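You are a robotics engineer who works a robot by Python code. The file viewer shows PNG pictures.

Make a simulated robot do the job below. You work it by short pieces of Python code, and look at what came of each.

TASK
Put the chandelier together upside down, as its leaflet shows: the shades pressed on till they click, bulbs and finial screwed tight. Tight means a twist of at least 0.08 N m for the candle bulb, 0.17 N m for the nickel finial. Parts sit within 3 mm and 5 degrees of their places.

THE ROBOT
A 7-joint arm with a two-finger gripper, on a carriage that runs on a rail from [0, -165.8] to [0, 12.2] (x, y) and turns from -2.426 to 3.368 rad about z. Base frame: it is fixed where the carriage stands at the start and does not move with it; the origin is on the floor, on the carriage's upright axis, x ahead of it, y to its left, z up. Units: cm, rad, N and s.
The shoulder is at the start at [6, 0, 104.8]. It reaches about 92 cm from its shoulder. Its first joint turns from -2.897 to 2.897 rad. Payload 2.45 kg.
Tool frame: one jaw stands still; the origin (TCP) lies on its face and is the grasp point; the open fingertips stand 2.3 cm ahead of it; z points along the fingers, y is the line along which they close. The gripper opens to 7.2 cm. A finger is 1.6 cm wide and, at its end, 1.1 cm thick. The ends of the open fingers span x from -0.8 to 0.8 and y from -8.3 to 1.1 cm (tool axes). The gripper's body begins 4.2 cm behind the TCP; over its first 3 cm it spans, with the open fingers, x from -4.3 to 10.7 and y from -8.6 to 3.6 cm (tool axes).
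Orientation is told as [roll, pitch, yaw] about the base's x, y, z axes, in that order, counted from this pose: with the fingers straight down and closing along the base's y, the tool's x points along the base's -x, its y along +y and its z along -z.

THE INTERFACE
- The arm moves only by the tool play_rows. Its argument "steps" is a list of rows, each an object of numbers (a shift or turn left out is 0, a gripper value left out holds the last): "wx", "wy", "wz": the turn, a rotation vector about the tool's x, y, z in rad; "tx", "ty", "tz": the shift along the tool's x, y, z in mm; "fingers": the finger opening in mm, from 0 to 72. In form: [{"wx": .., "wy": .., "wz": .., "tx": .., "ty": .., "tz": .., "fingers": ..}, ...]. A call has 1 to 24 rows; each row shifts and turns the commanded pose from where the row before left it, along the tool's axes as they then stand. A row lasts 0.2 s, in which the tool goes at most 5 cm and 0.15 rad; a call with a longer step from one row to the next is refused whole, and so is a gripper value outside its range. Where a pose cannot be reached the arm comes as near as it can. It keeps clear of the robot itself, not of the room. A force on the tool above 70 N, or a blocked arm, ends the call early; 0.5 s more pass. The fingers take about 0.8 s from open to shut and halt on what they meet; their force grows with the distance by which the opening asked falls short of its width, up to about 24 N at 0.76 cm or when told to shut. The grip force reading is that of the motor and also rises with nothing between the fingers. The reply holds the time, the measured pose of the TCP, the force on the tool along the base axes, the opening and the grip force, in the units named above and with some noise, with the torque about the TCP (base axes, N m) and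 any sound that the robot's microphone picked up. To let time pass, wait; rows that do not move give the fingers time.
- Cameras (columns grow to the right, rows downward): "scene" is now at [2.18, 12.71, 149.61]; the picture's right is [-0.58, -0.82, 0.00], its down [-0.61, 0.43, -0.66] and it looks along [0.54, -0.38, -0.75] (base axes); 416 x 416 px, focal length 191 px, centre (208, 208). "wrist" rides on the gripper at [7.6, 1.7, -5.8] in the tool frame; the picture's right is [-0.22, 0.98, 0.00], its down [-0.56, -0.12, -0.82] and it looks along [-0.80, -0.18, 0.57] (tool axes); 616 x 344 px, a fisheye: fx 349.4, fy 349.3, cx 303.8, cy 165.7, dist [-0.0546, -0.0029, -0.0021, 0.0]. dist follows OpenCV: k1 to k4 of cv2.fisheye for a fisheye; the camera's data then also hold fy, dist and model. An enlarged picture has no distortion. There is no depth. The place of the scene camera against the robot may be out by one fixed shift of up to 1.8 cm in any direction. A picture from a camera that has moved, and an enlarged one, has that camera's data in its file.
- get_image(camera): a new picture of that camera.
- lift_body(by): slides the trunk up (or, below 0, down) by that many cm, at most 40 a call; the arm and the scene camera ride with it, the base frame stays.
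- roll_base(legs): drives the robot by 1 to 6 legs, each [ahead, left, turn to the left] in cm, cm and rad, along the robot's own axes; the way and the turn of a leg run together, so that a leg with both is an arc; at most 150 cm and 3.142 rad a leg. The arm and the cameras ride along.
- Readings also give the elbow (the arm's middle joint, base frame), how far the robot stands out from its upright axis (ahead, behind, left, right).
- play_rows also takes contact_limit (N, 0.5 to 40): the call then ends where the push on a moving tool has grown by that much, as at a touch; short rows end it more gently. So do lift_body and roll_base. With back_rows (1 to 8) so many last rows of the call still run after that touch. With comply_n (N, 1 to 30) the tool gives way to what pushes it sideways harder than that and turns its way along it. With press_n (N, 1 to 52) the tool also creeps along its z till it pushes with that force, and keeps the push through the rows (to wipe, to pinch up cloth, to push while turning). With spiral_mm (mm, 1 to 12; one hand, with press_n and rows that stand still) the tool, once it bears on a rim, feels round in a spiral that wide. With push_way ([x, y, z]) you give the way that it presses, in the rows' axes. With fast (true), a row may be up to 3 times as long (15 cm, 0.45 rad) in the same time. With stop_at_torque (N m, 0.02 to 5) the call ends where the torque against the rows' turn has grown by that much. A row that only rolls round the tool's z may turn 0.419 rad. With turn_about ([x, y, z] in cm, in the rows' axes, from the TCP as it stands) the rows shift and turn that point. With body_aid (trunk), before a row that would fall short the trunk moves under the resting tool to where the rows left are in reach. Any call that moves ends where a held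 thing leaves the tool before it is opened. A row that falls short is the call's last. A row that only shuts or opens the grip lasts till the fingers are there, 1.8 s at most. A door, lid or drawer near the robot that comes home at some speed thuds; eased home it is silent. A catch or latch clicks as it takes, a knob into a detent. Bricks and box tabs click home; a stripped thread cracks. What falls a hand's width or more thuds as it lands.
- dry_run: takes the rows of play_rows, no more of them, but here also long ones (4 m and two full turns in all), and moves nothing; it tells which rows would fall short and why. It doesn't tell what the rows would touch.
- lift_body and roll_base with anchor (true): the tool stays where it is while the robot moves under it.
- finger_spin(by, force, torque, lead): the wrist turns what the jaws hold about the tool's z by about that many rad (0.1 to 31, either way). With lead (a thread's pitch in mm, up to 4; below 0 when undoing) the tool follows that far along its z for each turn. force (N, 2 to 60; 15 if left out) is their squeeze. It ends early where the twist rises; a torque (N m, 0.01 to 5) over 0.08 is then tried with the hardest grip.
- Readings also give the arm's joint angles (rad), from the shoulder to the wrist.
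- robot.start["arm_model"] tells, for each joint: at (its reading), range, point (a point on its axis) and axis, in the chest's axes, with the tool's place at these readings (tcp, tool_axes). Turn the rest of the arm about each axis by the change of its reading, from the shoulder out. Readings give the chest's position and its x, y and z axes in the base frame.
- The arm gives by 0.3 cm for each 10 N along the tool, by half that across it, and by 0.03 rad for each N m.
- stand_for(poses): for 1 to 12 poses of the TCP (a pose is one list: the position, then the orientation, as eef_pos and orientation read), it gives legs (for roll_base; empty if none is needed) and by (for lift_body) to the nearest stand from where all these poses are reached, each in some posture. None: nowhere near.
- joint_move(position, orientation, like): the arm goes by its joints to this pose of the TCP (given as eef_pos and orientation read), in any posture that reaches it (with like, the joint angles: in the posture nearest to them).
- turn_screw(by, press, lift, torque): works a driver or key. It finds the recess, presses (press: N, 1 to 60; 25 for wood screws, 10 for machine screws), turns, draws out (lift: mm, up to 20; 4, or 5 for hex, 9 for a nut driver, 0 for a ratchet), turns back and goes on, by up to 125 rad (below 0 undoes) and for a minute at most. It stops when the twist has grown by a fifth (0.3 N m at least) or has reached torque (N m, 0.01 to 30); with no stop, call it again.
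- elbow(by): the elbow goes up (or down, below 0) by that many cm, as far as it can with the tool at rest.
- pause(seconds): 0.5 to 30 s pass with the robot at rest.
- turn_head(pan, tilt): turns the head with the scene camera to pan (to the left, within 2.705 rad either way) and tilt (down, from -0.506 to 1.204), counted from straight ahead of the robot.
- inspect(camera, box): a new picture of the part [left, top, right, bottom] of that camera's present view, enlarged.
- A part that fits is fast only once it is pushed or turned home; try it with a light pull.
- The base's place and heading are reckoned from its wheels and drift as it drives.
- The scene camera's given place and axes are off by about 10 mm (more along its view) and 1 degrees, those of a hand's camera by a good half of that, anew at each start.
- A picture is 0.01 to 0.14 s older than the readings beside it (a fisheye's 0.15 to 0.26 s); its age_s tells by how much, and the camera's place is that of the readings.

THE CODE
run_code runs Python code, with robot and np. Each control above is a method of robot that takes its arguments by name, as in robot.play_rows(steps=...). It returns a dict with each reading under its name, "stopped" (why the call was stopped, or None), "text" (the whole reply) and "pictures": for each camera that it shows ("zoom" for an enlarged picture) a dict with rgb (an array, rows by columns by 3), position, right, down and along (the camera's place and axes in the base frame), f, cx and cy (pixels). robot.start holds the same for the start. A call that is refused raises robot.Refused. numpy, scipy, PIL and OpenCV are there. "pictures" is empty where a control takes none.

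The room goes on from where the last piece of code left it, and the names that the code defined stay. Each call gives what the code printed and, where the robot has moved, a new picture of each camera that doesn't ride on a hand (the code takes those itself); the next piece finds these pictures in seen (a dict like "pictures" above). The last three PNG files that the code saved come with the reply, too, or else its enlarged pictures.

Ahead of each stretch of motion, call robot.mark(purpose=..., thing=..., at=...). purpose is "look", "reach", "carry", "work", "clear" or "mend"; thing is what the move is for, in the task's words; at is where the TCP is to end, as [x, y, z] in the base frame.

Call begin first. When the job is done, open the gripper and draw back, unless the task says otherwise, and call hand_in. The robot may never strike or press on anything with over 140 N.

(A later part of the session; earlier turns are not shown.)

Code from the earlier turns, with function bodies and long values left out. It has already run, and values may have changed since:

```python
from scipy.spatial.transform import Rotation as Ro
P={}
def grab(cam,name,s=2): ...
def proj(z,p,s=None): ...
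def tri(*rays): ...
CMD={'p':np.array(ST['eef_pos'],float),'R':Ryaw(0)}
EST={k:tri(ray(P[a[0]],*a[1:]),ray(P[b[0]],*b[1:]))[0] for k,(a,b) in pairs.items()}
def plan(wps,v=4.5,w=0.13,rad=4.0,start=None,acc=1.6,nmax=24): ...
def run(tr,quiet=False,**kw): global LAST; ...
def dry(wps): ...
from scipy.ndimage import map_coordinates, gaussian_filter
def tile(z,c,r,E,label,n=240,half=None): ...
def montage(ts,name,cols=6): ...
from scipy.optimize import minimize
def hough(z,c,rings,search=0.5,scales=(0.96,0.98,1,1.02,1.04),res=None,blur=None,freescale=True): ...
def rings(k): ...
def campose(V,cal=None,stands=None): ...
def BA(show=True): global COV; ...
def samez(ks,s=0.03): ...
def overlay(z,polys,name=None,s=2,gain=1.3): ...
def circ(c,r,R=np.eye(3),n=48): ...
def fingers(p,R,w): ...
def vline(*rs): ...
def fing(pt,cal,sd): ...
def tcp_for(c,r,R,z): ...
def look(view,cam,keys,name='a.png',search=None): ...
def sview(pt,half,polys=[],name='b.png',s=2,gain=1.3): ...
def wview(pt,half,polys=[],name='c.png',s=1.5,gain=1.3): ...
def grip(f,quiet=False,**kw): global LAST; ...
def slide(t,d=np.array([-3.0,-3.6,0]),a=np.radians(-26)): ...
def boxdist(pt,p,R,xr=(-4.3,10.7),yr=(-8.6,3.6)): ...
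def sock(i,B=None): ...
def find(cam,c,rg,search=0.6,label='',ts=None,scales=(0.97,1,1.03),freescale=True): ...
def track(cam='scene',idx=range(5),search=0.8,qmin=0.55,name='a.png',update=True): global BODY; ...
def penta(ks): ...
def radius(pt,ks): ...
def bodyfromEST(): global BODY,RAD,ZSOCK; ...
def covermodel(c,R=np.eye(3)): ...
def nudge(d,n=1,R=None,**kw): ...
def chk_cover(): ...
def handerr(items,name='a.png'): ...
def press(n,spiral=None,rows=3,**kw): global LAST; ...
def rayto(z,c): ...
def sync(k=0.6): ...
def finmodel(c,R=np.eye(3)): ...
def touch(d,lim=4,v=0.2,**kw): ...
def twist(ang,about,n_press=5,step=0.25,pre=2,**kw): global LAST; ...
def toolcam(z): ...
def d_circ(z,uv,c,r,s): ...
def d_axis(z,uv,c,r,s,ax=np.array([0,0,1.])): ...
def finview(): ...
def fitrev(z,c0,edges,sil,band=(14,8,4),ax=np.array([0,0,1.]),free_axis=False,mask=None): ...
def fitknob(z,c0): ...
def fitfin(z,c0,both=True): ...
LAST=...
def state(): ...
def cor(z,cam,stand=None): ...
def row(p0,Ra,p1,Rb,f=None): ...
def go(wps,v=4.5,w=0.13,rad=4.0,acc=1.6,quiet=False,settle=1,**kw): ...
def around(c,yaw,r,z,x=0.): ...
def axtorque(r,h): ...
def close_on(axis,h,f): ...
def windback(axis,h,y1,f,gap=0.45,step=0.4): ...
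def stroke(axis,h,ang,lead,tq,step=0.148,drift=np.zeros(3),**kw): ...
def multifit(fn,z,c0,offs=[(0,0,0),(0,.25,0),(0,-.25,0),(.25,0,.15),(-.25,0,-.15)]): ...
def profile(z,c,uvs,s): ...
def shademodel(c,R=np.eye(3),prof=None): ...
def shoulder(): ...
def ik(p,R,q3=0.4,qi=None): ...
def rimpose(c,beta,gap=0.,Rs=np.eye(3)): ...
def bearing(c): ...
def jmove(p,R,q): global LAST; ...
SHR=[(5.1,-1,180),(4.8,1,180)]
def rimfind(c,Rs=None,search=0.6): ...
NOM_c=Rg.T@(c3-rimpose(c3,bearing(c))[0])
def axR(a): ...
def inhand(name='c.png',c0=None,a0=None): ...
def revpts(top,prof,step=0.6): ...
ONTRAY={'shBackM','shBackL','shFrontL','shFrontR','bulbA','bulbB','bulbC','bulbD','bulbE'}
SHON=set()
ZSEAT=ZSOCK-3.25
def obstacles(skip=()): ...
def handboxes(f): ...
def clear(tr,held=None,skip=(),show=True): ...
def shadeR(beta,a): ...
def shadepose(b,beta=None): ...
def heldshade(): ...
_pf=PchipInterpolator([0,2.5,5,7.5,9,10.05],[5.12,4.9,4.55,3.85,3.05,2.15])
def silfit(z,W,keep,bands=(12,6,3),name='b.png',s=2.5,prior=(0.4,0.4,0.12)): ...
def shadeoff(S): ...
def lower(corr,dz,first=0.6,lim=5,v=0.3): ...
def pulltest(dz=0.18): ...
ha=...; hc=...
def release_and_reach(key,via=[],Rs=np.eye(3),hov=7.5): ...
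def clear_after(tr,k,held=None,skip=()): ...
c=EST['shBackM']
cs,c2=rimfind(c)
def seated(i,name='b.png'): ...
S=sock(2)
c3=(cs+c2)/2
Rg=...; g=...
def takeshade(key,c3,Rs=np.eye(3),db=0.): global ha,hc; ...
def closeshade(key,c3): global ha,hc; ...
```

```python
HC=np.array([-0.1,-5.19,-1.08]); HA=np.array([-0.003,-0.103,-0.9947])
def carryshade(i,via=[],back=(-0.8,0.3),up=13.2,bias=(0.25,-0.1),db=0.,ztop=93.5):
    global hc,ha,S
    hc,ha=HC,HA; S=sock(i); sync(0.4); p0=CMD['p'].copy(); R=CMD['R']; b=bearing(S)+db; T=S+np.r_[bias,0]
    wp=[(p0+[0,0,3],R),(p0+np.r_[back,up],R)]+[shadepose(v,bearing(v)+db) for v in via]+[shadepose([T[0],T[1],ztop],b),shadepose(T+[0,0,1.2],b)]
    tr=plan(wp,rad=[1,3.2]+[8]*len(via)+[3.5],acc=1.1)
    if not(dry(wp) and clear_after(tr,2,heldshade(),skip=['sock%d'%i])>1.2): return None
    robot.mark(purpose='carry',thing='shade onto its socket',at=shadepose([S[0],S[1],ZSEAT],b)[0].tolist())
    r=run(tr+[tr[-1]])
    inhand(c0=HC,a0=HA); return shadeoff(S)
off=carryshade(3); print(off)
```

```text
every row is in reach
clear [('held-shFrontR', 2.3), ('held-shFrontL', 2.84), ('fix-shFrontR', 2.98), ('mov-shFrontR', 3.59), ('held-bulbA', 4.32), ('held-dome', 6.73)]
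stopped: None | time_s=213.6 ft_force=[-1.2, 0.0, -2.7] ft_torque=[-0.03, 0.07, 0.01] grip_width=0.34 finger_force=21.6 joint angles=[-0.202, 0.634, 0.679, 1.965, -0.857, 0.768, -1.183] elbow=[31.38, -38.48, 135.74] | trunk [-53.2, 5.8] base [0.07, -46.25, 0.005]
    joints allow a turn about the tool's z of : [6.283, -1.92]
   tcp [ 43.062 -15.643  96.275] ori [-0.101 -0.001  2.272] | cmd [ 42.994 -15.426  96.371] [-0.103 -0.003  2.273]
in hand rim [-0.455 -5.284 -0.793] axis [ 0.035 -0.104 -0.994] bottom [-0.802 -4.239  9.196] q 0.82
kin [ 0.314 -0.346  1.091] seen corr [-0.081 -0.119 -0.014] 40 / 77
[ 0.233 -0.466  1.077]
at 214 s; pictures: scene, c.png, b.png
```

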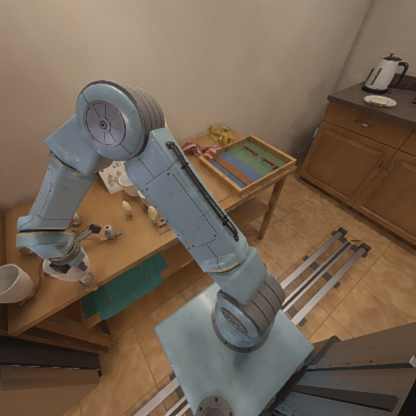

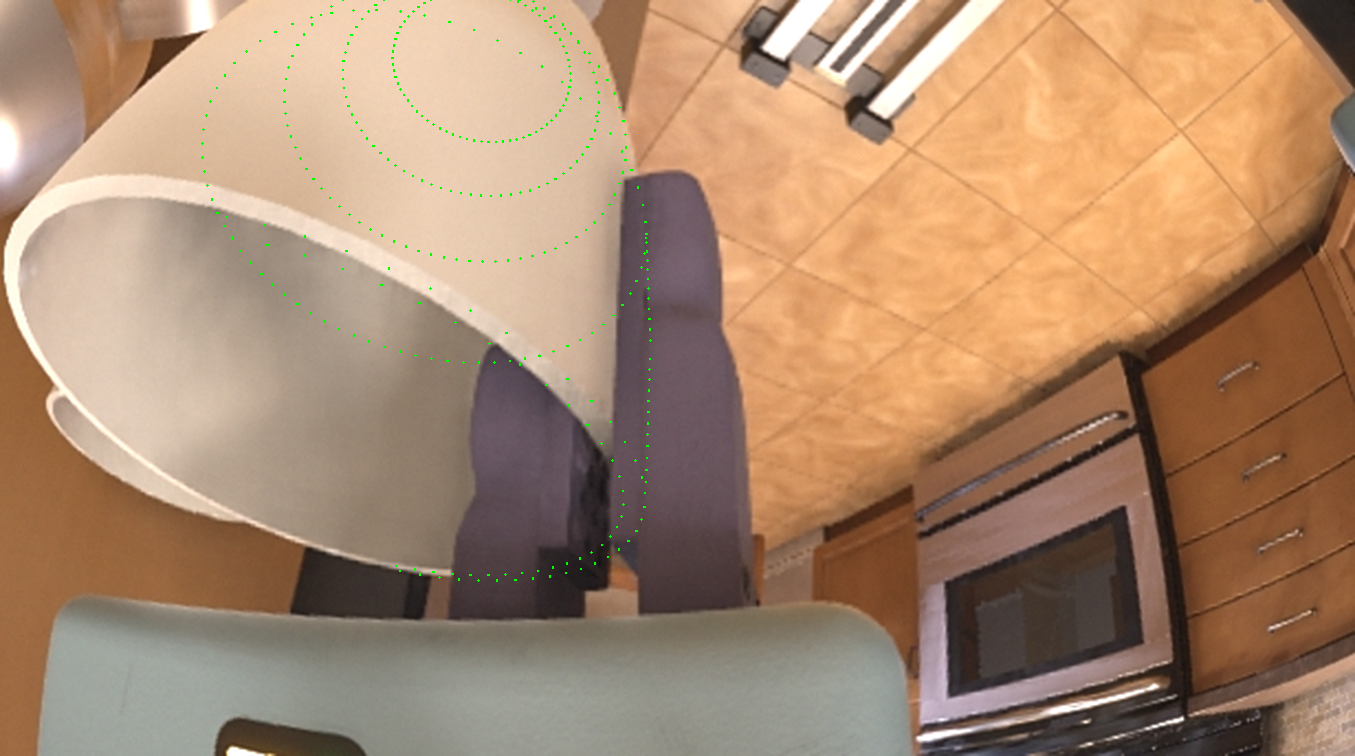

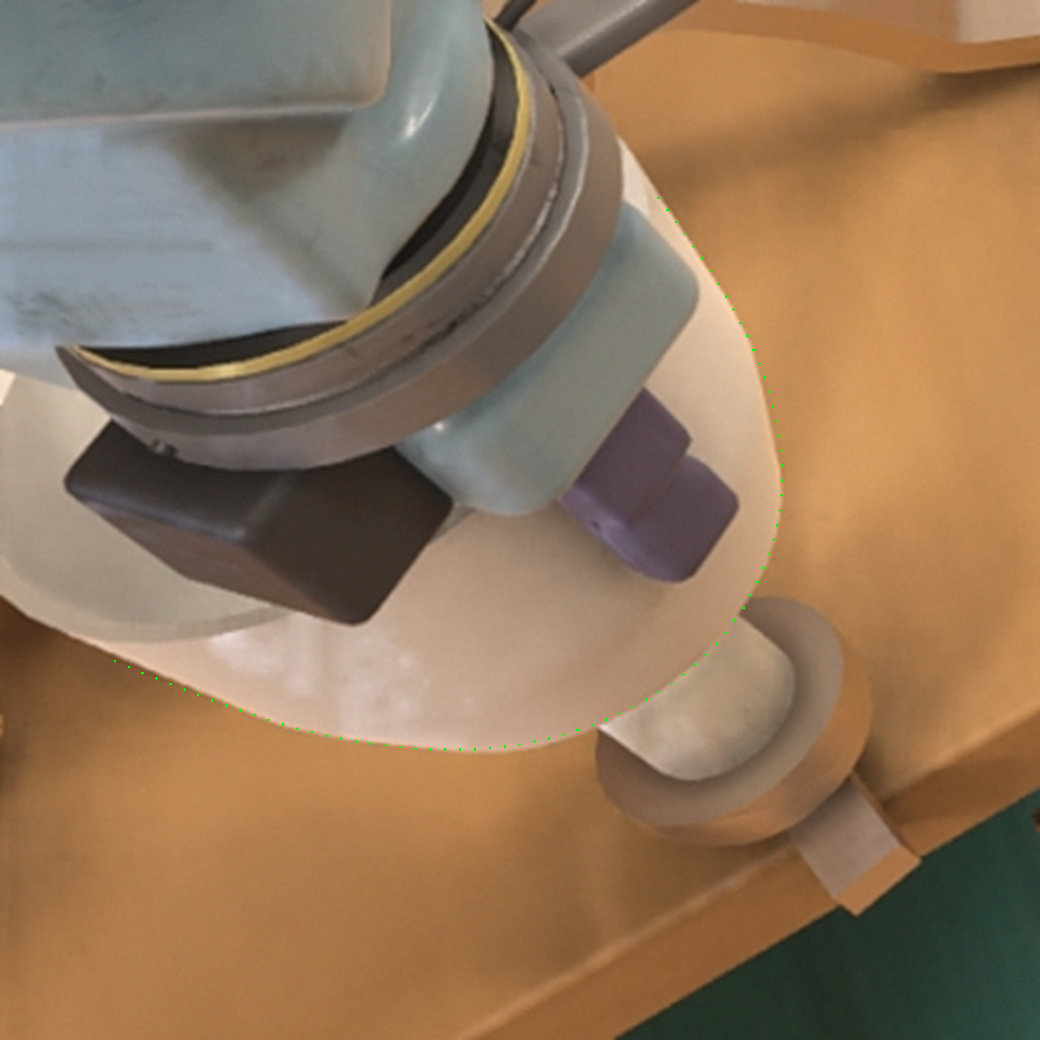

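```python
def inhand2(name='c.png'):
    z=toolcam(cor(robot.get_image(camera='wrist')['pictures']['wrist'],'wrist')); z['s']=1
    I=gaussian_filter(np.log(z['rgb'].astype(float)+12),(.6,.6,0)); B=I[...,2]; Cc=I[...,2]-0.6*I[...,0]
    t=np.radians(np.linspace(-175,25,70)); ring=np.stack([np.cos(t),np.sin(t),0*t],1); R00=Ro.from_rotvec([-0.103,0,0]).as_matrix()
    def pose(x):
        Rr=Ro.from_rotvec(x[3:]).as_matrix(); return Rr@HC+x[:3],Rr@R00
    def samp(M,U): return map_coordinates(M,[U[:,1]-.5,U[:,0]-.5],order=1,mode='nearest')
    def edges(x):
        c,Rr=pose(x); o=[]
        for r,sg in((5.12,1),(4.82,-1)):
            U=proj(z,c+r*ring@Rr.T,1); T=np.gradient(U,axis=0); N=T[:,::-1]*[1,-1]; N/=np.linalg.norm(N,axis=1)[:,None]; N*=np.sign(((U-U.mean(0))*N).sum(1).mean())*sg
            o.append((U,N))
        a=-Rr[:,2]; v=z['position']-c; h=v@a; e1=v-h*a; D=np.linalg.norm(e1); e1/=D; e2=np.cross(a,e1)
        for side,dd in((-1,np.linspace(.3,5.5,20)),(1,np.linspace(6.5,8.8,12))):
            r=_pf(dd); k=-_pf(dd,1); ct=np.clip((r+k*(h+dd))/D,-1,1); X=c-a*dd[:,None]+r[:,None]*(ct[:,None]*e1+side*np.sqrt(1-ct**2)[:,None]*e2)
            U=proj(z,X,1); T=np.gradient(U,axis=0); N=T[:,::-1]*[1,-1]; N/=np.linalg.norm(N,axis=1)[:,None]+1e-9; N*=np.sign(((U-proj(z,c-a*5,1))*N).sum(1))[:,None]; o.append((U,N))
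        return o
    def score(x,w):
        s=0
        for j,(U,N) in enumerate(edges(x)):
            M=B if j<2 else Cc; g=samp(M,U-N*w)-samp(M,U+N*w); s+=np.tanh(g/(0.25 if j<2 else .12)).sum()*(1 if j<2 else 1.5)
        return s/190-0.002*np.sum((x/[.5,.08,.4,.03,.08,.06])**2)
    rng=np.random.default_rng(0); X=rng.normal(size=(500,6))*[.3,.03,.2,.02,.04,.04]; sc=[score(x,3) for x in X]; best=None
    for x in X[np.argsort(sc)[-3:]]:
        for w in(2.5,1.0): 
            o=minimize(lambda y:-score(y,w),x,method='Nelder-Mead',options=dict(initial_simplex=x+np.vstack([np.zeros(6),np.diag([.1,.04,.08,.01,.015,.015])]),xatol=2e-3,fatol=1e-4,maxfev=500)); x=o.x
        if best is None or o.fun<best.fun: best=o
    c,Rr=pose(best.x); a=-Rr[:,2]; print('in hand rim',c,'axis',a,'bottom',c-a*10.05,'score %.2f'%-best.fun,best.x)
    if name: overlay(z,shademodel(c,axR(a)),name,2.2,1.1)
    return c,a
hc,ha=inhand2(); off=shadeoff(S); print(off,state()[1]@ha)
```

```text
in hand rim [ 0.359 -5.198 -1.022] axis [ 0.026 -0.111 -0.993] bottom [ 0.101 -4.08   8.963] score 0.57 [ 0.368  0.002  0.015 -0.009 -0.024  0.012]
kin [ 0.371 -0.522  1.038] seen corr [-0.247  0.189 -0.022] 51 / 78
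[ 0.123 -0.332  1.015] [ 0.026 -0.013  1.   ]
at 214 s; pictures: c.png, b.png
```

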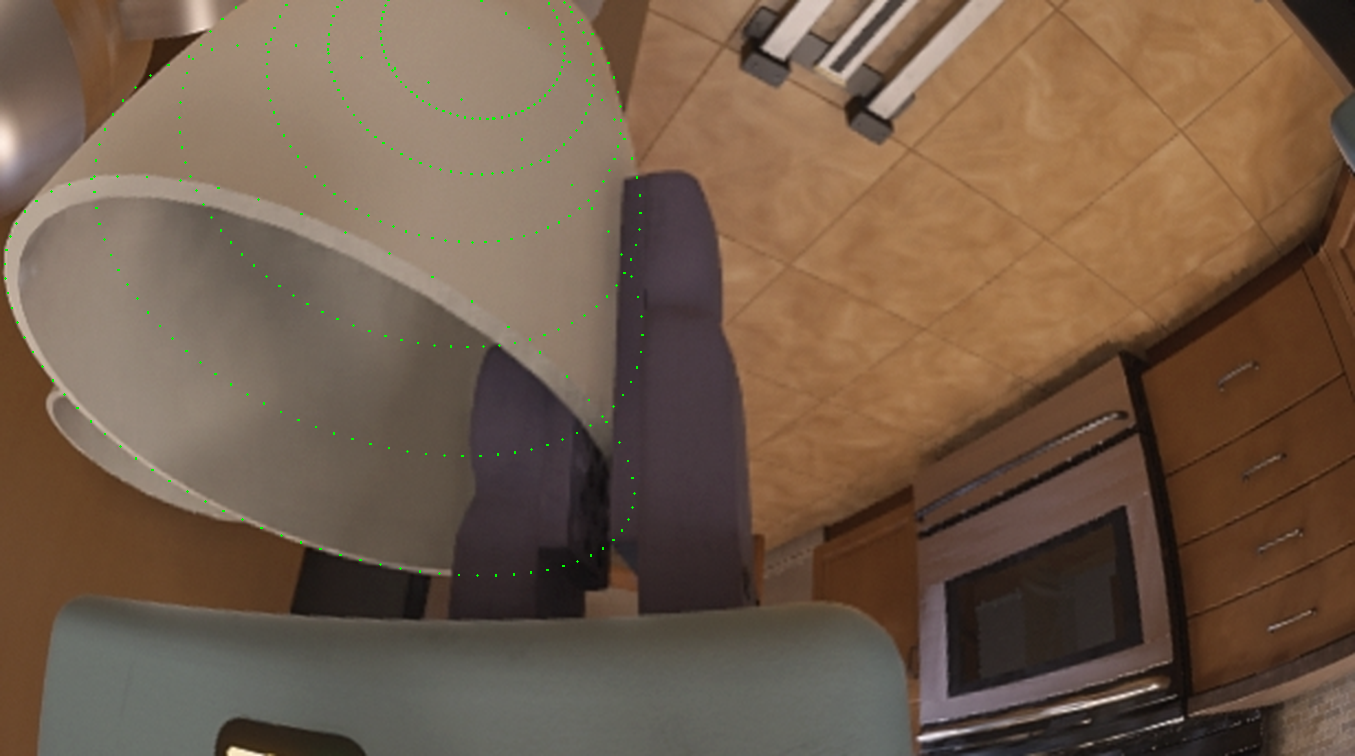

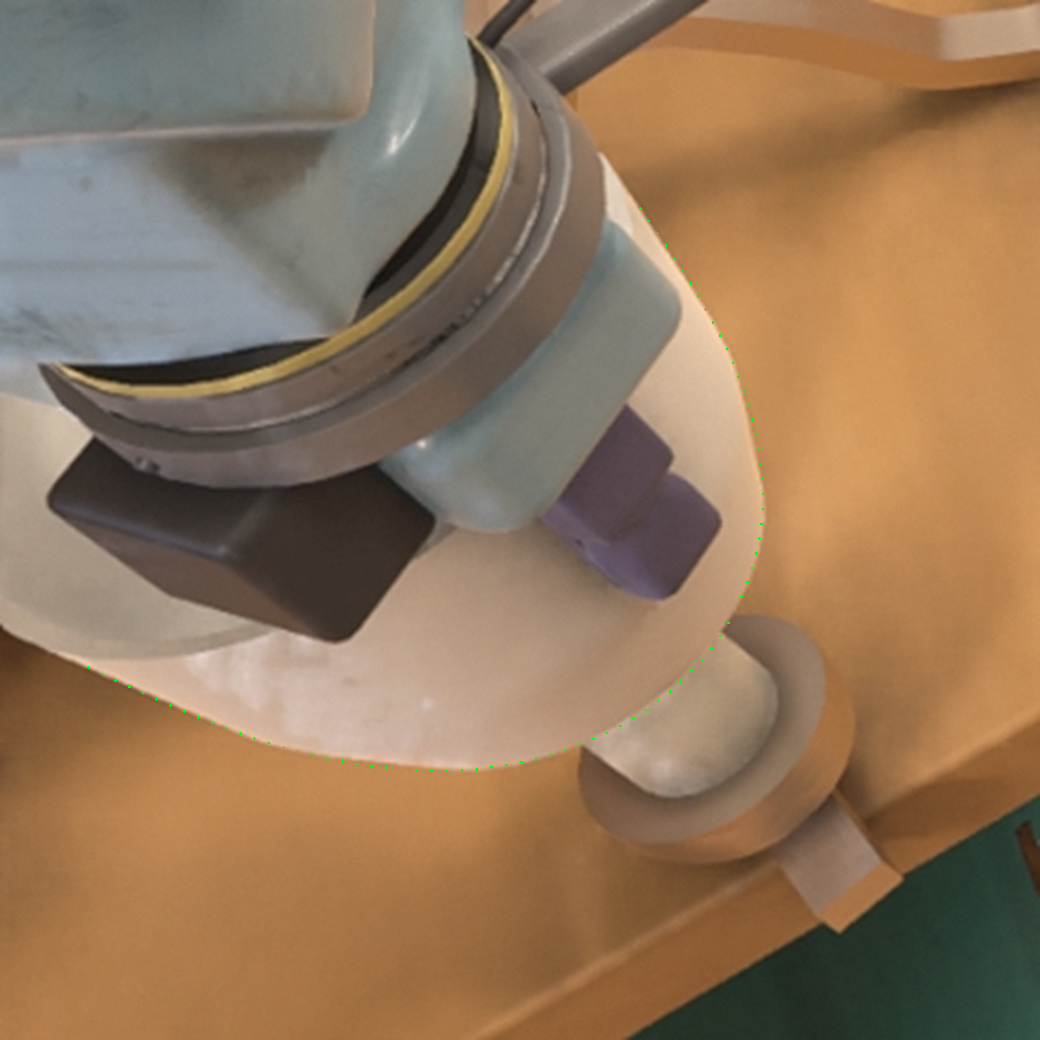

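```python
def upright(R,a):
    v=R@a; w=np.cross(v,[0,0,1.]); return Ro.from_rotvec(w).as_matrix()@R
def lowerpart(hb,a,corr,steps,lim,first=0.4):
    b=CMD['p']+CMD['R']@hb+np.r_[corr[:2],-first]; Rn=upright(CMD['R'],a); p=b-Rn@hb
    tr=[(p+[0,0,first*.6],Rn,None),(p,Rn,None)]+[(p-[0,0,d],Rn,None) for d in np.cumsum(steps)]
    r=run(tr,contact_limit=lim)
    if r['stopped']: CMD['p']=np.r_[p[:2],state()[0][2]]; CMD['R']=Rn
    return r
r=lowerpart(hc-ha*10.05,ha,np.array([-0.2,0.27]),[0.3]*11+[0.1]*11,3.5)
off=shadeoff(S)
```

```text
stopped: stopped in row 20: the force on the tool changed by as much as was asked; the commanded pose now lies on the row's line, as far along as the tool got | time_s=218.2 ft_force=[-2.7, -3.7, -2.6] ft_torque=[0.28, 0.07, 0.08] grip_width=0.34 finger_force=21.2 joint angles=[-0.304, 0.689, 0.572, 2.0, -0.946, 0.648, -1.018] elbow=[32.61, -35.44, 134.44] | trunk [-53.2, 5.8] base [0.07, -46.26, 0.005]
    joints allow a turn about the tool's z of : [6.283, -2.094]
    heard : snap
    stopped in row 20 : the force on the tool changed by as much as was asked; the commanded pose now lies on the row's line, as far along as the tool got
   tcp [ 42.409 -15.052  91.93 ] ori [-0.113  0.026  2.27 ] | cmd [ 42.583 -15.016  91.523] [-0.112  0.026  2.273]
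kin [-0.046 -0.048 -3.24 ] seen corr [-0.13  0.02 -0.01] 59 / 71
at 218 s; pictures: scene, b.png
```

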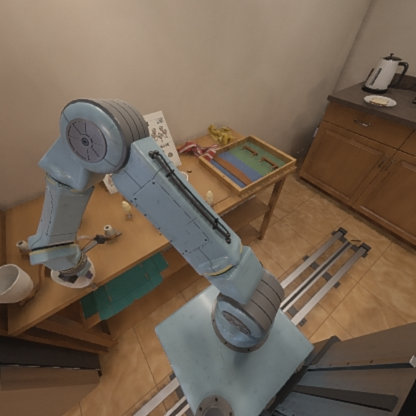

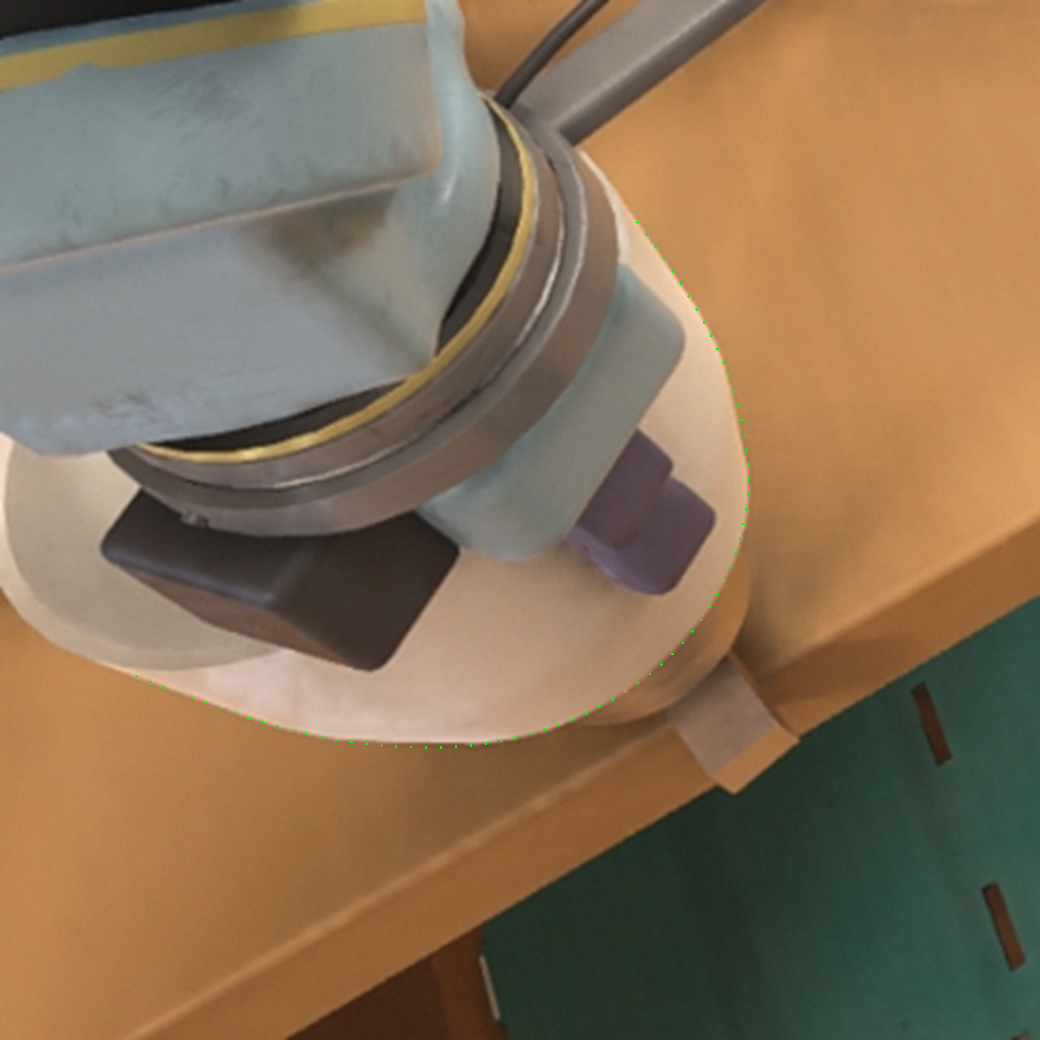

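```python
robot.mark(purpose='work',thing='shade: press it home',at=(CMD['p']-[0,0,.2]).tolist())
p=CMD['p'].copy(); R=CMD['R']
r=run([(p-[0,0,d],R,None) for d in(.35,.7,.7,.7)])
r=run([(p-[0,0,d],R,None) for d in(.2,.2,.2)])
```

```text
stopped: None | time_s=219.0 ft_force=[-2.5, -7.2, 15.9] ft_torque=[0.2, 0.07, 0.03] grip_width=0.34 finger_force=21.4 joint angles=[-0.307, 0.691, 0.567, 2.0, -0.949, 0.644, -1.011] elbow=[32.62, -35.79, 133.93] | trunk [-53.2, 5.8] base [0.07, -46.26, 0.005]
    mean force : [-2.72, -7.41, 14.95]
    joints allow a turn about the tool's z of : [6.283, -2.094]
   tcp [ 42.573 -15.199  91.868] ori [-0.114  0.026  2.268] | cmd [ 42.583 -15.016  91.23 ] [-0.112  0.026  2.273]
stopped: None | time_s=219.7 ft_force=[-3.8, -5.2, 1.1] ft_torque=[-0.04, -0.24, -0.04] grip_width=0.34 finger_force=22.2 joint angles=[-0.305, 0.689, 0.571, 2.0, -0.946, 0.646, -1.014] elbow=[32.62, -35.79, 133.93] | trunk [-53.2, 5.8] base [0.07, -46.25, 0.005]
    mean force : [-5.38, -5.98, 2.57]
    joints allow a turn about the tool's z of : [6.283, -2.094]
   tcp [ 42.567 -15.152  91.987] ori [-0.113  0.024  2.27 ] | cmd [ 42.583 -15.016  91.73 ] [-0.112  0.026  2.273]
at 220 s; pictures: scene
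```

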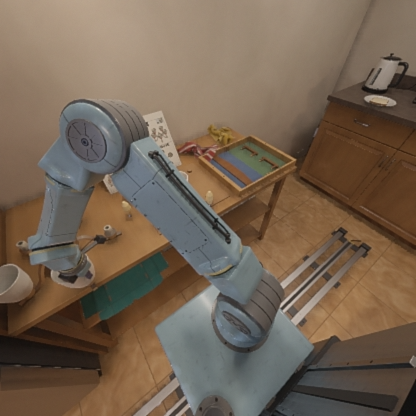

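```python
def relax():
    F=np.array(LAST.get('mean force') or LAST['ft_force']); d=np.r_[np.clip(F[:2]*0.017,-.12,.12),0]
    if np.linalg.norm(d)>0.03:
        r=run([(CMD['p']+d,CMD['R'],None)],quiet=True); print('relaxed',r['ft_force'],r['ft_torque'],r.get('heard'))
rs=[]
for z,cam,st in((P['s0b'],'scene',0),(P['w0c'],'wrist',0),(P['w5'],'wrist',0),(P['w15'],'wrist',1)):
    z=cor(z,cam,st); c_,s,q=hough(z,EST['shBackL'],SHR,0.9); print(c_,s,q); rs.append(rayto(z,c_))
print(tri(*rs)); EST['shBackL']=tri(*rs)[0]
relax(); SHON.add(3); sync(0.5)
r=release_and_reach('shBackL')
track(idx=(0,1,4),name=None); seated(3)
c=EST['shBackL']; cs,c2=rimfind(c); print(cs-c)
zw=cor(grab('wrist','w15'),'wrist'); overlay(zw,shademodel(cs)[:1],'w15.png',2)
sview(c-[0,0,5],25,shademodel(c),'c.png',2.5)
```

```text
[ 79.506 -42.634  90.906] 1.0234849294208053 0.622277791956494
[ 79.639 -42.805  90.906] 1.019697069853007 0.49538210184886206
[ 79.739 -42.76   90.906] 1.0162861718892284 0.44869645582303475
[ 79.539 -43.462  90.906] 0.9894969358833584 0.4342983394261438
(array([ 79.841, -42.856,  90.75 ]), [0.07, 0.07, 0.11, 0.1])
relaxed [-4.2, -1.3, 3.1] [0.37, 0.17, 0.04] None
every row is in reach
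clear [('fix-shade3', 0.22), ('mov-shade3', 0.71), ('fix-shBackL', 2.09), ('mov-shBackL', 2.2), ('fix-shFrontL', 3.17), ('body-shade3', 4.24)]
clear [('fix-shBackL', 2.09), ('mov-shBackL', 2.2), ('fix-shFrontL', 3.17), ('fix-shade3', 3.8), ('mov-shade3', 3.89), ('mov-shFrontL', 6.78)]
open 1.68 None
stopped: None | time_s=225.0 ft_force=[0.9, 0.0, -0.6] ft_torque=[-0.01, -0.02, 0.03] grip_width=1.68 finger_force=0.2 joint angles=[0.161, 1.0, 0.457, 1.107, -0.784, 1.206, -1.642] elbow=[41.65, -50.44, 124.18] | trunk [-53.2, 5.8] base [0.07, -46.25, 0.005]
    joints allow a turn about the tool's z of : [6.283, -1.396]
   tcp [ 73.543 -43.104  95.132] ori [-0.1   -0.001  1.618] | cmd [ 73.585 -43.144  94.948] [-0.103  0.     1.617]
scene body [62.652 -8.264] -23.295224532117178 change [0.005 0.048] -0.16385517175594919 used [0, 1, 4] res [-0.02 -0.01  0.   -0.01  0.02  0.01]
shade 3 off its place by [-0.006 -0.007 -0.332] 66 / 77
rim [-0.236 -0.101  0.   ] 1.0 0.45
[-0.238 -0.103  0.002]
at 225 s; pictures: scene, b.png, w15.png, c.png
```

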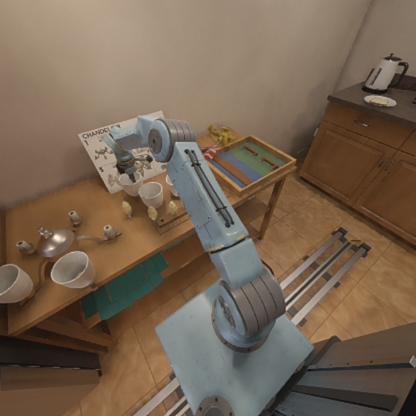

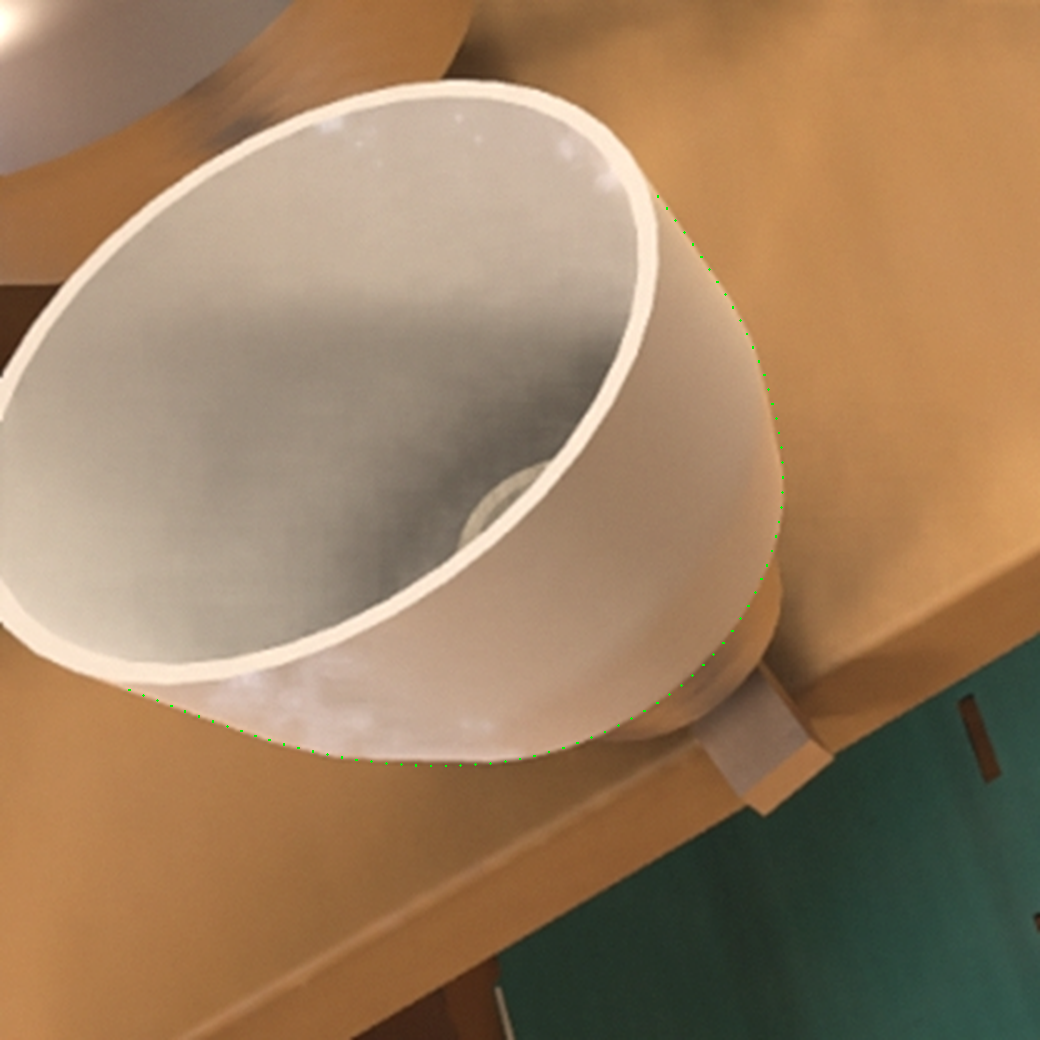

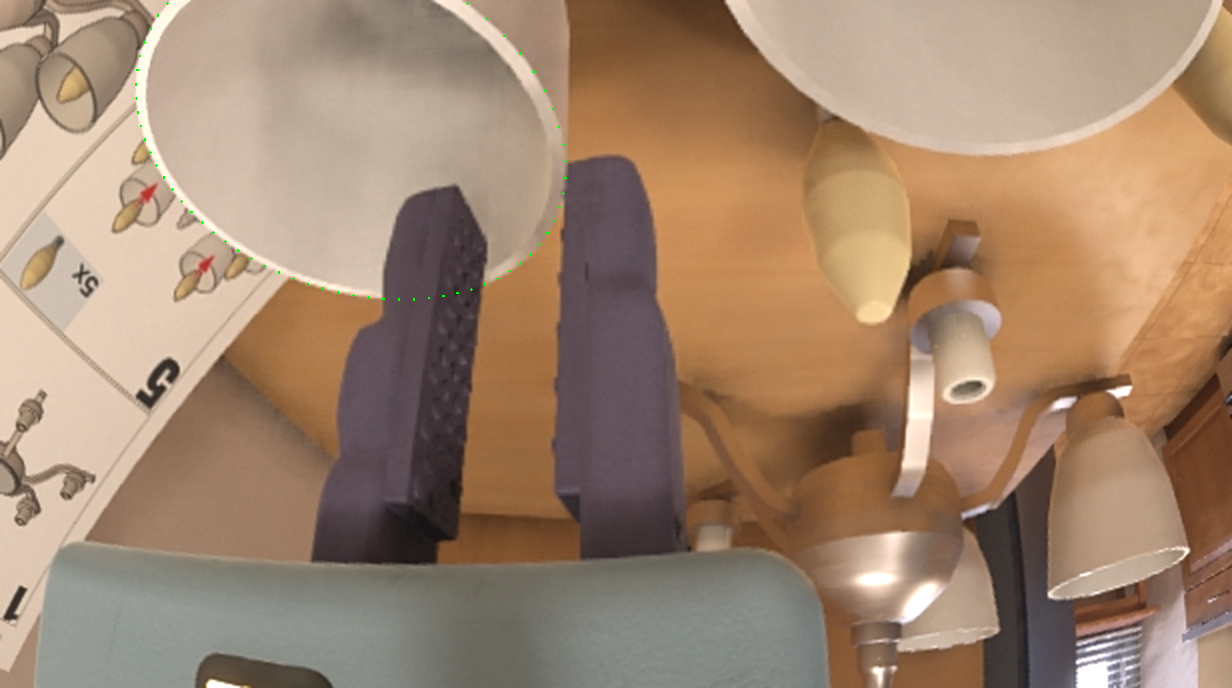

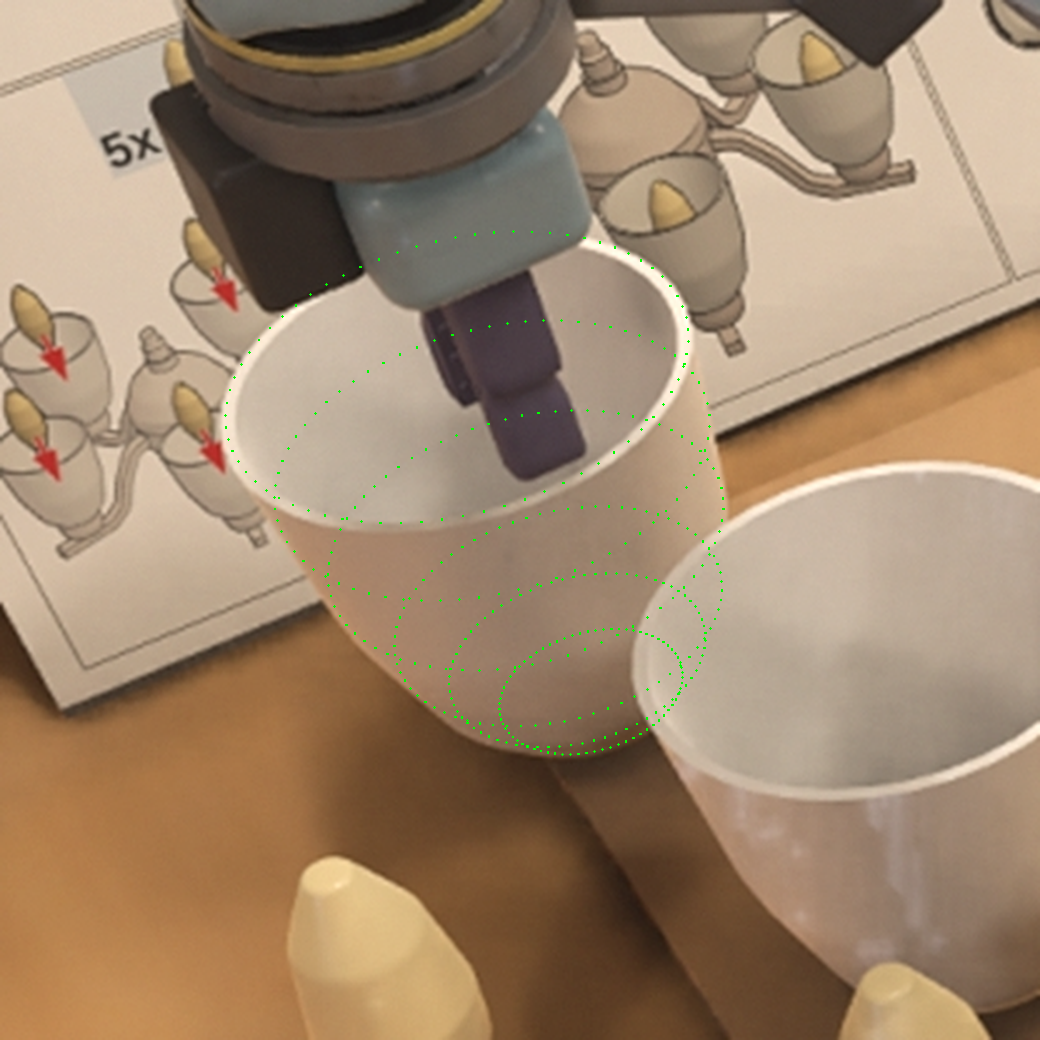

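```python
def rimheight(i,cam='scene',ts=None):
    top=np.r_[sock(i)[:2],ZSEAT+10.05]
    c_,s,q,z=find(cam,top,SHR,0.7,'sh%d'%i,ts)
    if c_ is None: return
    o,d=rayto(z,c_); t=((top-o)[:2]@d[:2])/(d[:2]@d[:2]); X=o+t*d; print(cam,'shade',i,'rim z %.2f'%X[2],'side',(X-top)[:2],'s %.3f q %.2f'%(s,q))
ts=[]
for i in(2,3): rimheight(i,'scene',ts)
z=sview(sock(2)+[0,0,6],36,[],None); top=np.r_[sock(2)[:2],ZSEAT+10.05]; c_,s,q=hough(z,top,SHR,.7); o,d=rayto(z,c_); t=((top-o)[:2]@d[:2])/(d[:2]@d[:2]); print(o+t*d-top,s,q); ts.append(tile(z,c_,5.1*s,None,'2',200,6.2))
montage(ts,'a.png')
for i,n in((2,'b.png'),(3,'c.png')): wview(sock(i)+[0,0,1],50,[circ(np.r_[sock(i)[:2],ZSEAT+10.05],5.12),circ(np.r_[sock(i)[:2],ZSEAT],2.33)],n,1.5,1.5)
```

```text
scene shade 3 rim z 93.44 side [ 0.002 -0.004] s 1.021 q 1.23
[-0.028  0.039 -0.004] 1.0196072891868369 0.7171685438675558
at 225 s; pictures: a.png, b.png, c.png
```

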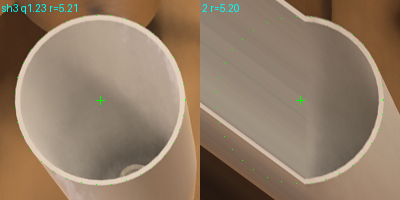

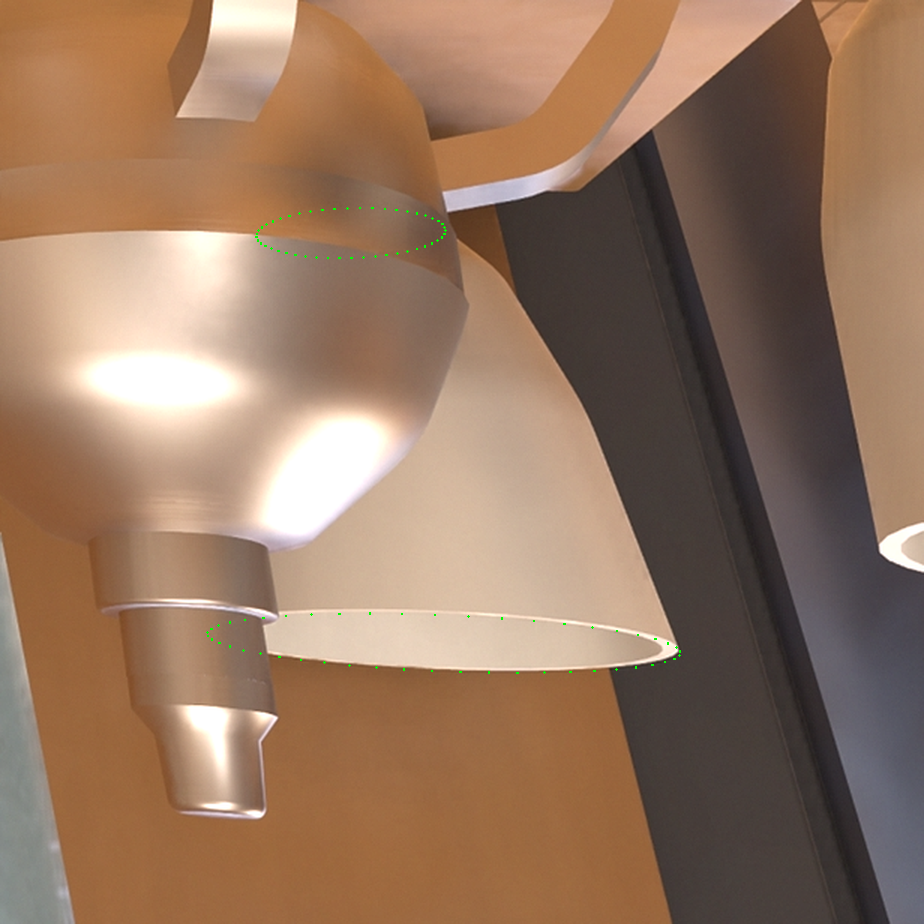

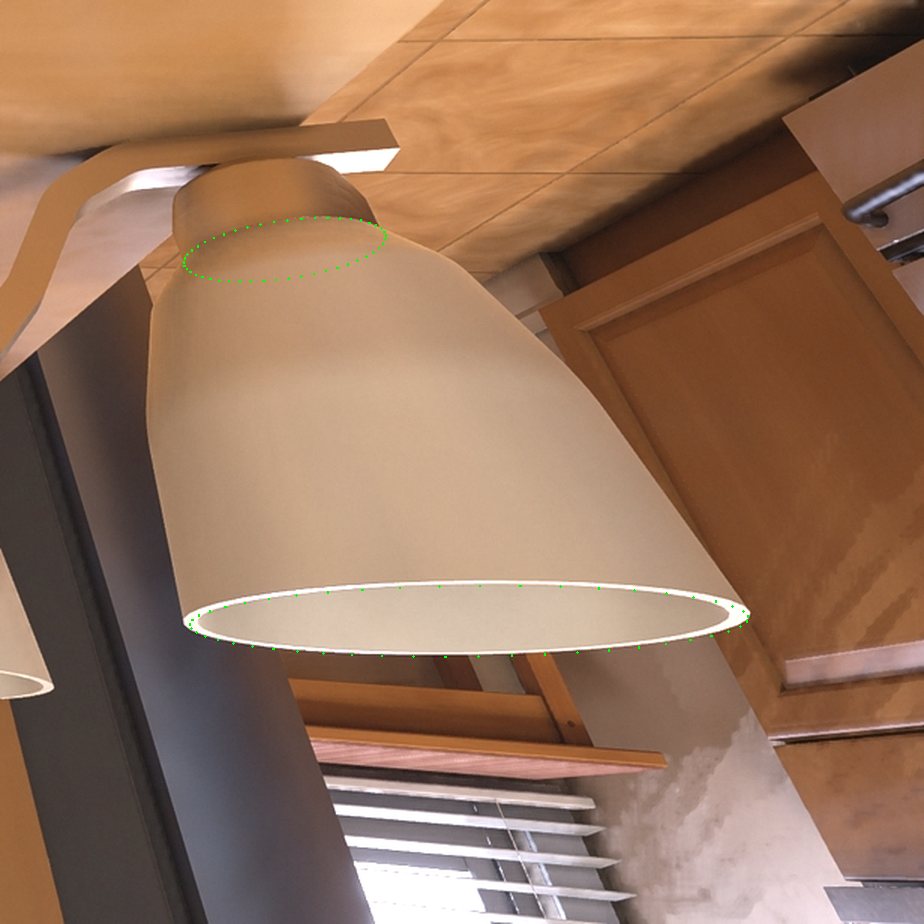

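```python
def takeshade(key,c3,db=0.):
    b=bearing(EST[key])+db; sync(0.5)
    g,Rg=rimpose(c3,b,0.2); g1=rimpose(c3,b,0.45)[0]-Rg[:,2]*4.3
    tr=plan([(g1,Rg),(g,Rg)],v=2.0,w=0.14,acc=1.0,rad=0.7)
    if clear(tr,None,skip=[key])<0.3: print('too tight'); return False
    robot.mark(purpose='reach',thing='shade, by its rim',at=g.tolist())
    r=run(tr+[tr[-1]],quiet=True); print(r['ft_force'],r['stopped'],r.get('heard'))
    if r['stopped']: return False
    cs,c2=rimfind(c3); p,R=state(); d=R.T@((cs+c2)/2-p)-NOM_c; d[2]=0; print('off',d)
    if np.abs(d).max()>0.65: return False
    t=CMD['p']+CMD['R']@d; r=run([(t,CMD['R'],None),(t,CMD['R'],0.)],quiet=True); print(r['ft_force'],r['grip_width'],r['stopped'])
    ONTRAY.discard(key); return 0.25<r['grip_width']<0.6
def carryshade(i,via=[],back=(-0.8,0.3),up=13.2,bias=(0.2,-0.1),db=0.,ztop=93.5):
    global hc,ha,S
    hc,ha=HC,HA; S=sock(i); sync(0.4); p0=CMD['p'].copy(); R=CMD['R']; b=bearing(S)+db; T=S+np.r_[bias,0]
    wp=[(p0+[0,0,3],R),(p0+np.r_[back,up],R)]+[shadepose(v,bearing(v)+db) for v in via]+[shadepose([T[0],T[1],ztop],b),shadepose(T+[0,0,1.2],b)]
    tr=plan(wp,rad=[1,3.2]+[8]*len(via)+[3.5],acc=1.1)
    if not(dry(wp) and clear_after(tr,2,heldshade(),skip=['sock%d'%i])>1.2): return None
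    robot.mark(purpose='carry',thing='shade onto its socket',at=shadepose([S[0],S[1],ZSEAT],b)[0].tolist())
    r=run(tr+[tr[-1]])
    hc,ha=inhand2(); off=shadeoff(S); print('off',off,'axis',state()[1]@ha); return off
if takeshade('shBackL',(cs+c2)/2): off=carryshade(4)
```

```text
clear [('fix-shFrontL', 1.63), ('cam-shFrontL', 1.98), ('body-shFrontL', 2.03), ('box-shFrontL', 3.25), ('mov-shFrontL', 4.76), ('wrist-wall', 51.73)]
[0.3, -0.3, 0.6] None None
rim [0.215 0.279 0.   ] 1.021 0.51
off [-0.25  -0.244  0.   ]
[-0.6, 0.1, -0.2] 0.4 None
every row is in reach
clear [('fix-shFrontL', 3.1), ('held-bulbA', 3.95), ('held-shFrontL', 4.37), ('mov-shFrontL', 4.43), ('held-dome', 7.02), ('cam-shFrontL', 8.17)]
stopped: None | time_s=230.5 ft_force=[0.2, 0.3, -1.6] ft_torque=[-0.05, 0.07, -0.01] grip_width=0.4 finger_force=22.6 joint angles=[0.009, 0.716, 0.567, 1.74, -0.785, 0.866, -1.337] elbow=[34.88, -44.47, 133.25] | trunk [-53.2, 5.8] base [0.07, -46.25, 0.005]
    joints allow a turn about the tool's z of : [6.283, -1.92]
   tcp [ 56.774 -26.762  96.169] ori [-0.101  0.001  1.942] | cmd [ 56.658 -26.744  96.371] [-0.103 -0.003  1.944]
in hand rim [-0.201 -5.121 -1.225] axis [-0.011 -0.12  -0.993] bottom [-0.088 -3.919  8.752] score 0.57 [-0.237  0.087 -0.232 -0.017  0.015  0.029]
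kin [ 0.073 -0.241  1.126] seen corr [-0.201  0.205 -0.012] 47 / 66
off [-0.128 -0.036  1.114] axis [0.013 0.018 1.   ]
at 231 s; pictures: scene, c.png, b.png
```

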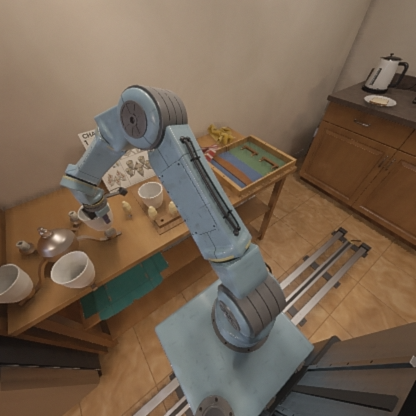

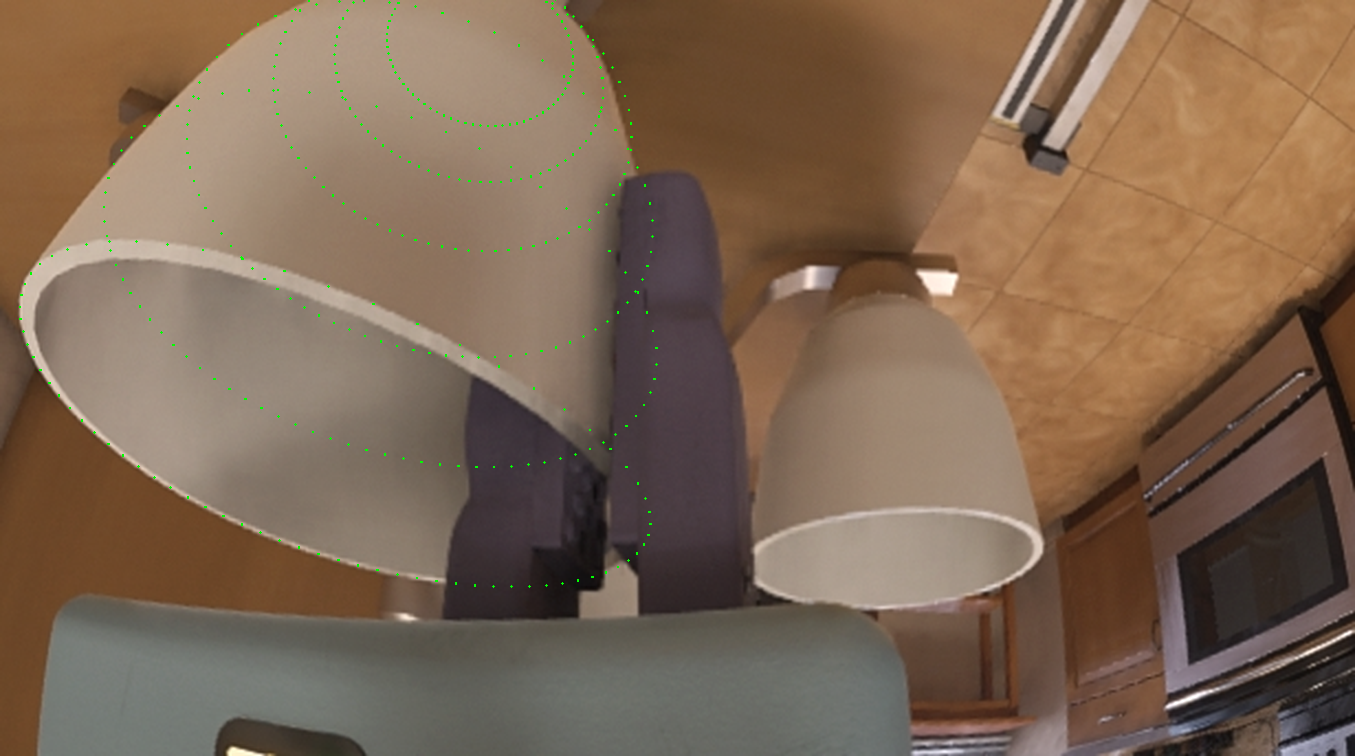

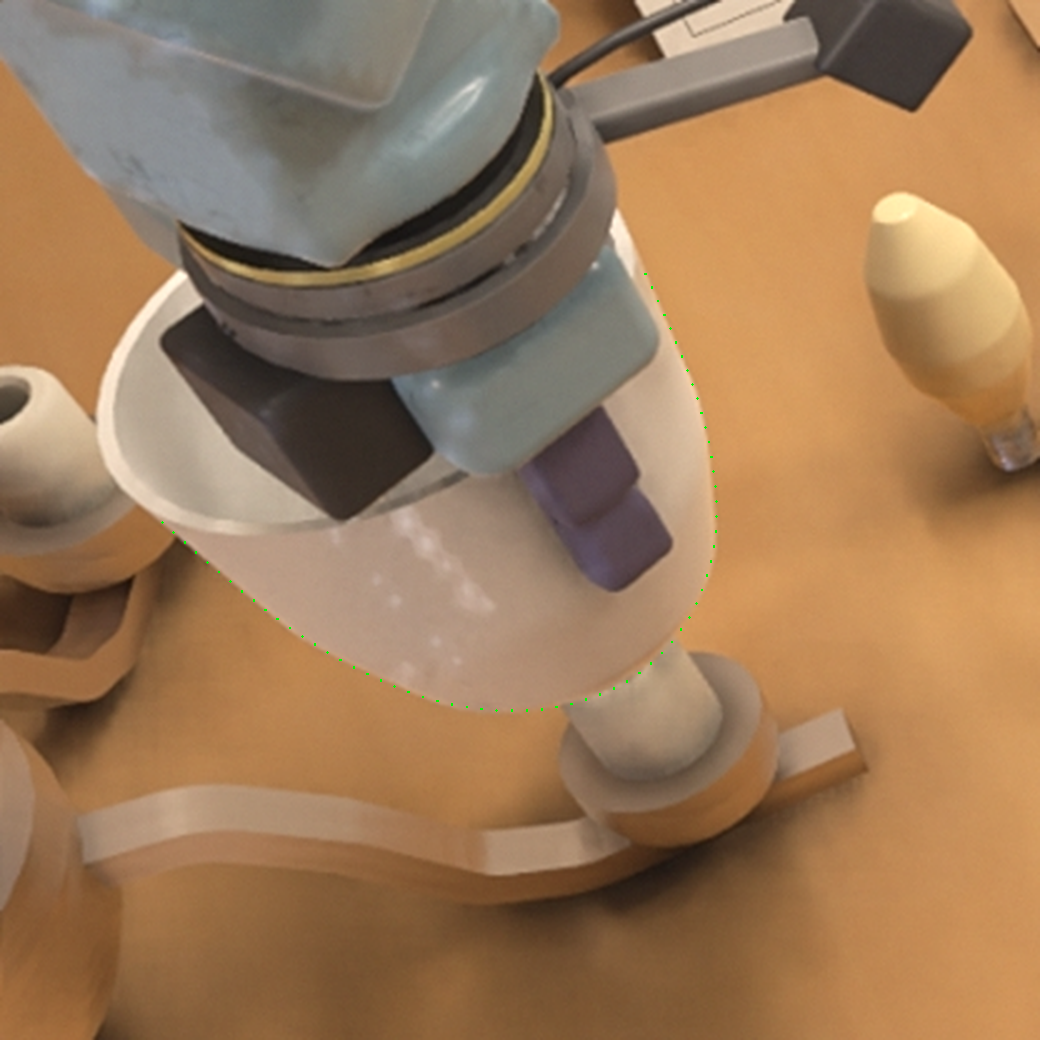

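```python
def pressshade(off,ref=np.array([-0.17,-0.04])):
    a=ha*0.6+HA*0.4; a[1]=0.3*ha[1]+0.7*HA[1]; a/=np.linalg.norm(a)
    robot.mark(purpose='work',thing='shade: press it on till it clicks',at=(CMD['p']-[0,0,4.4]).tolist())
    r=lowerpart(hc-ha*10.05,a,ref-off[:2],[0.4]*9+[0.2]*10,14); shadeoff(S); return r
r=pressshade(off)
```

```text
stopped: stopped in row 17: the force on the tool changed by as much as was asked; the commanded pose now lies on the row's line, as far along as the tool got | time_s=234.5 ft_force=[-4.5, -5.7, 0.0] ft_torque=[0.44, 0.0, 0.03] grip_width=0.4 finger_force=22.5 joint angles=[-0.021, 0.775, 0.517, 1.777, -0.812, 0.737, -1.241] elbow=[36.72, -43.85, 131.57] | trunk [-53.2, 5.8] base [0.07, -46.25, 0.005]
    joints allow a turn about the tool's z of : [6.283, -1.92]
    heard : snap
    stopped in row 17 : the force on the tool changed by as much as was asked; the commanded pose now lies on the row's line, as far along as the tool got
   tcp [ 56.587 -26.77   91.853] ori [-0.114 -0.005  1.937] | cmd [ 56.591 -26.801  90.346] [-0.108 -0.008  1.944]
kin [-0.02  -0.183 -3.125] seen corr [-0.148  0.139 -0.005] 48 / 61
at 235 s; pictures: scene, b.png
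```

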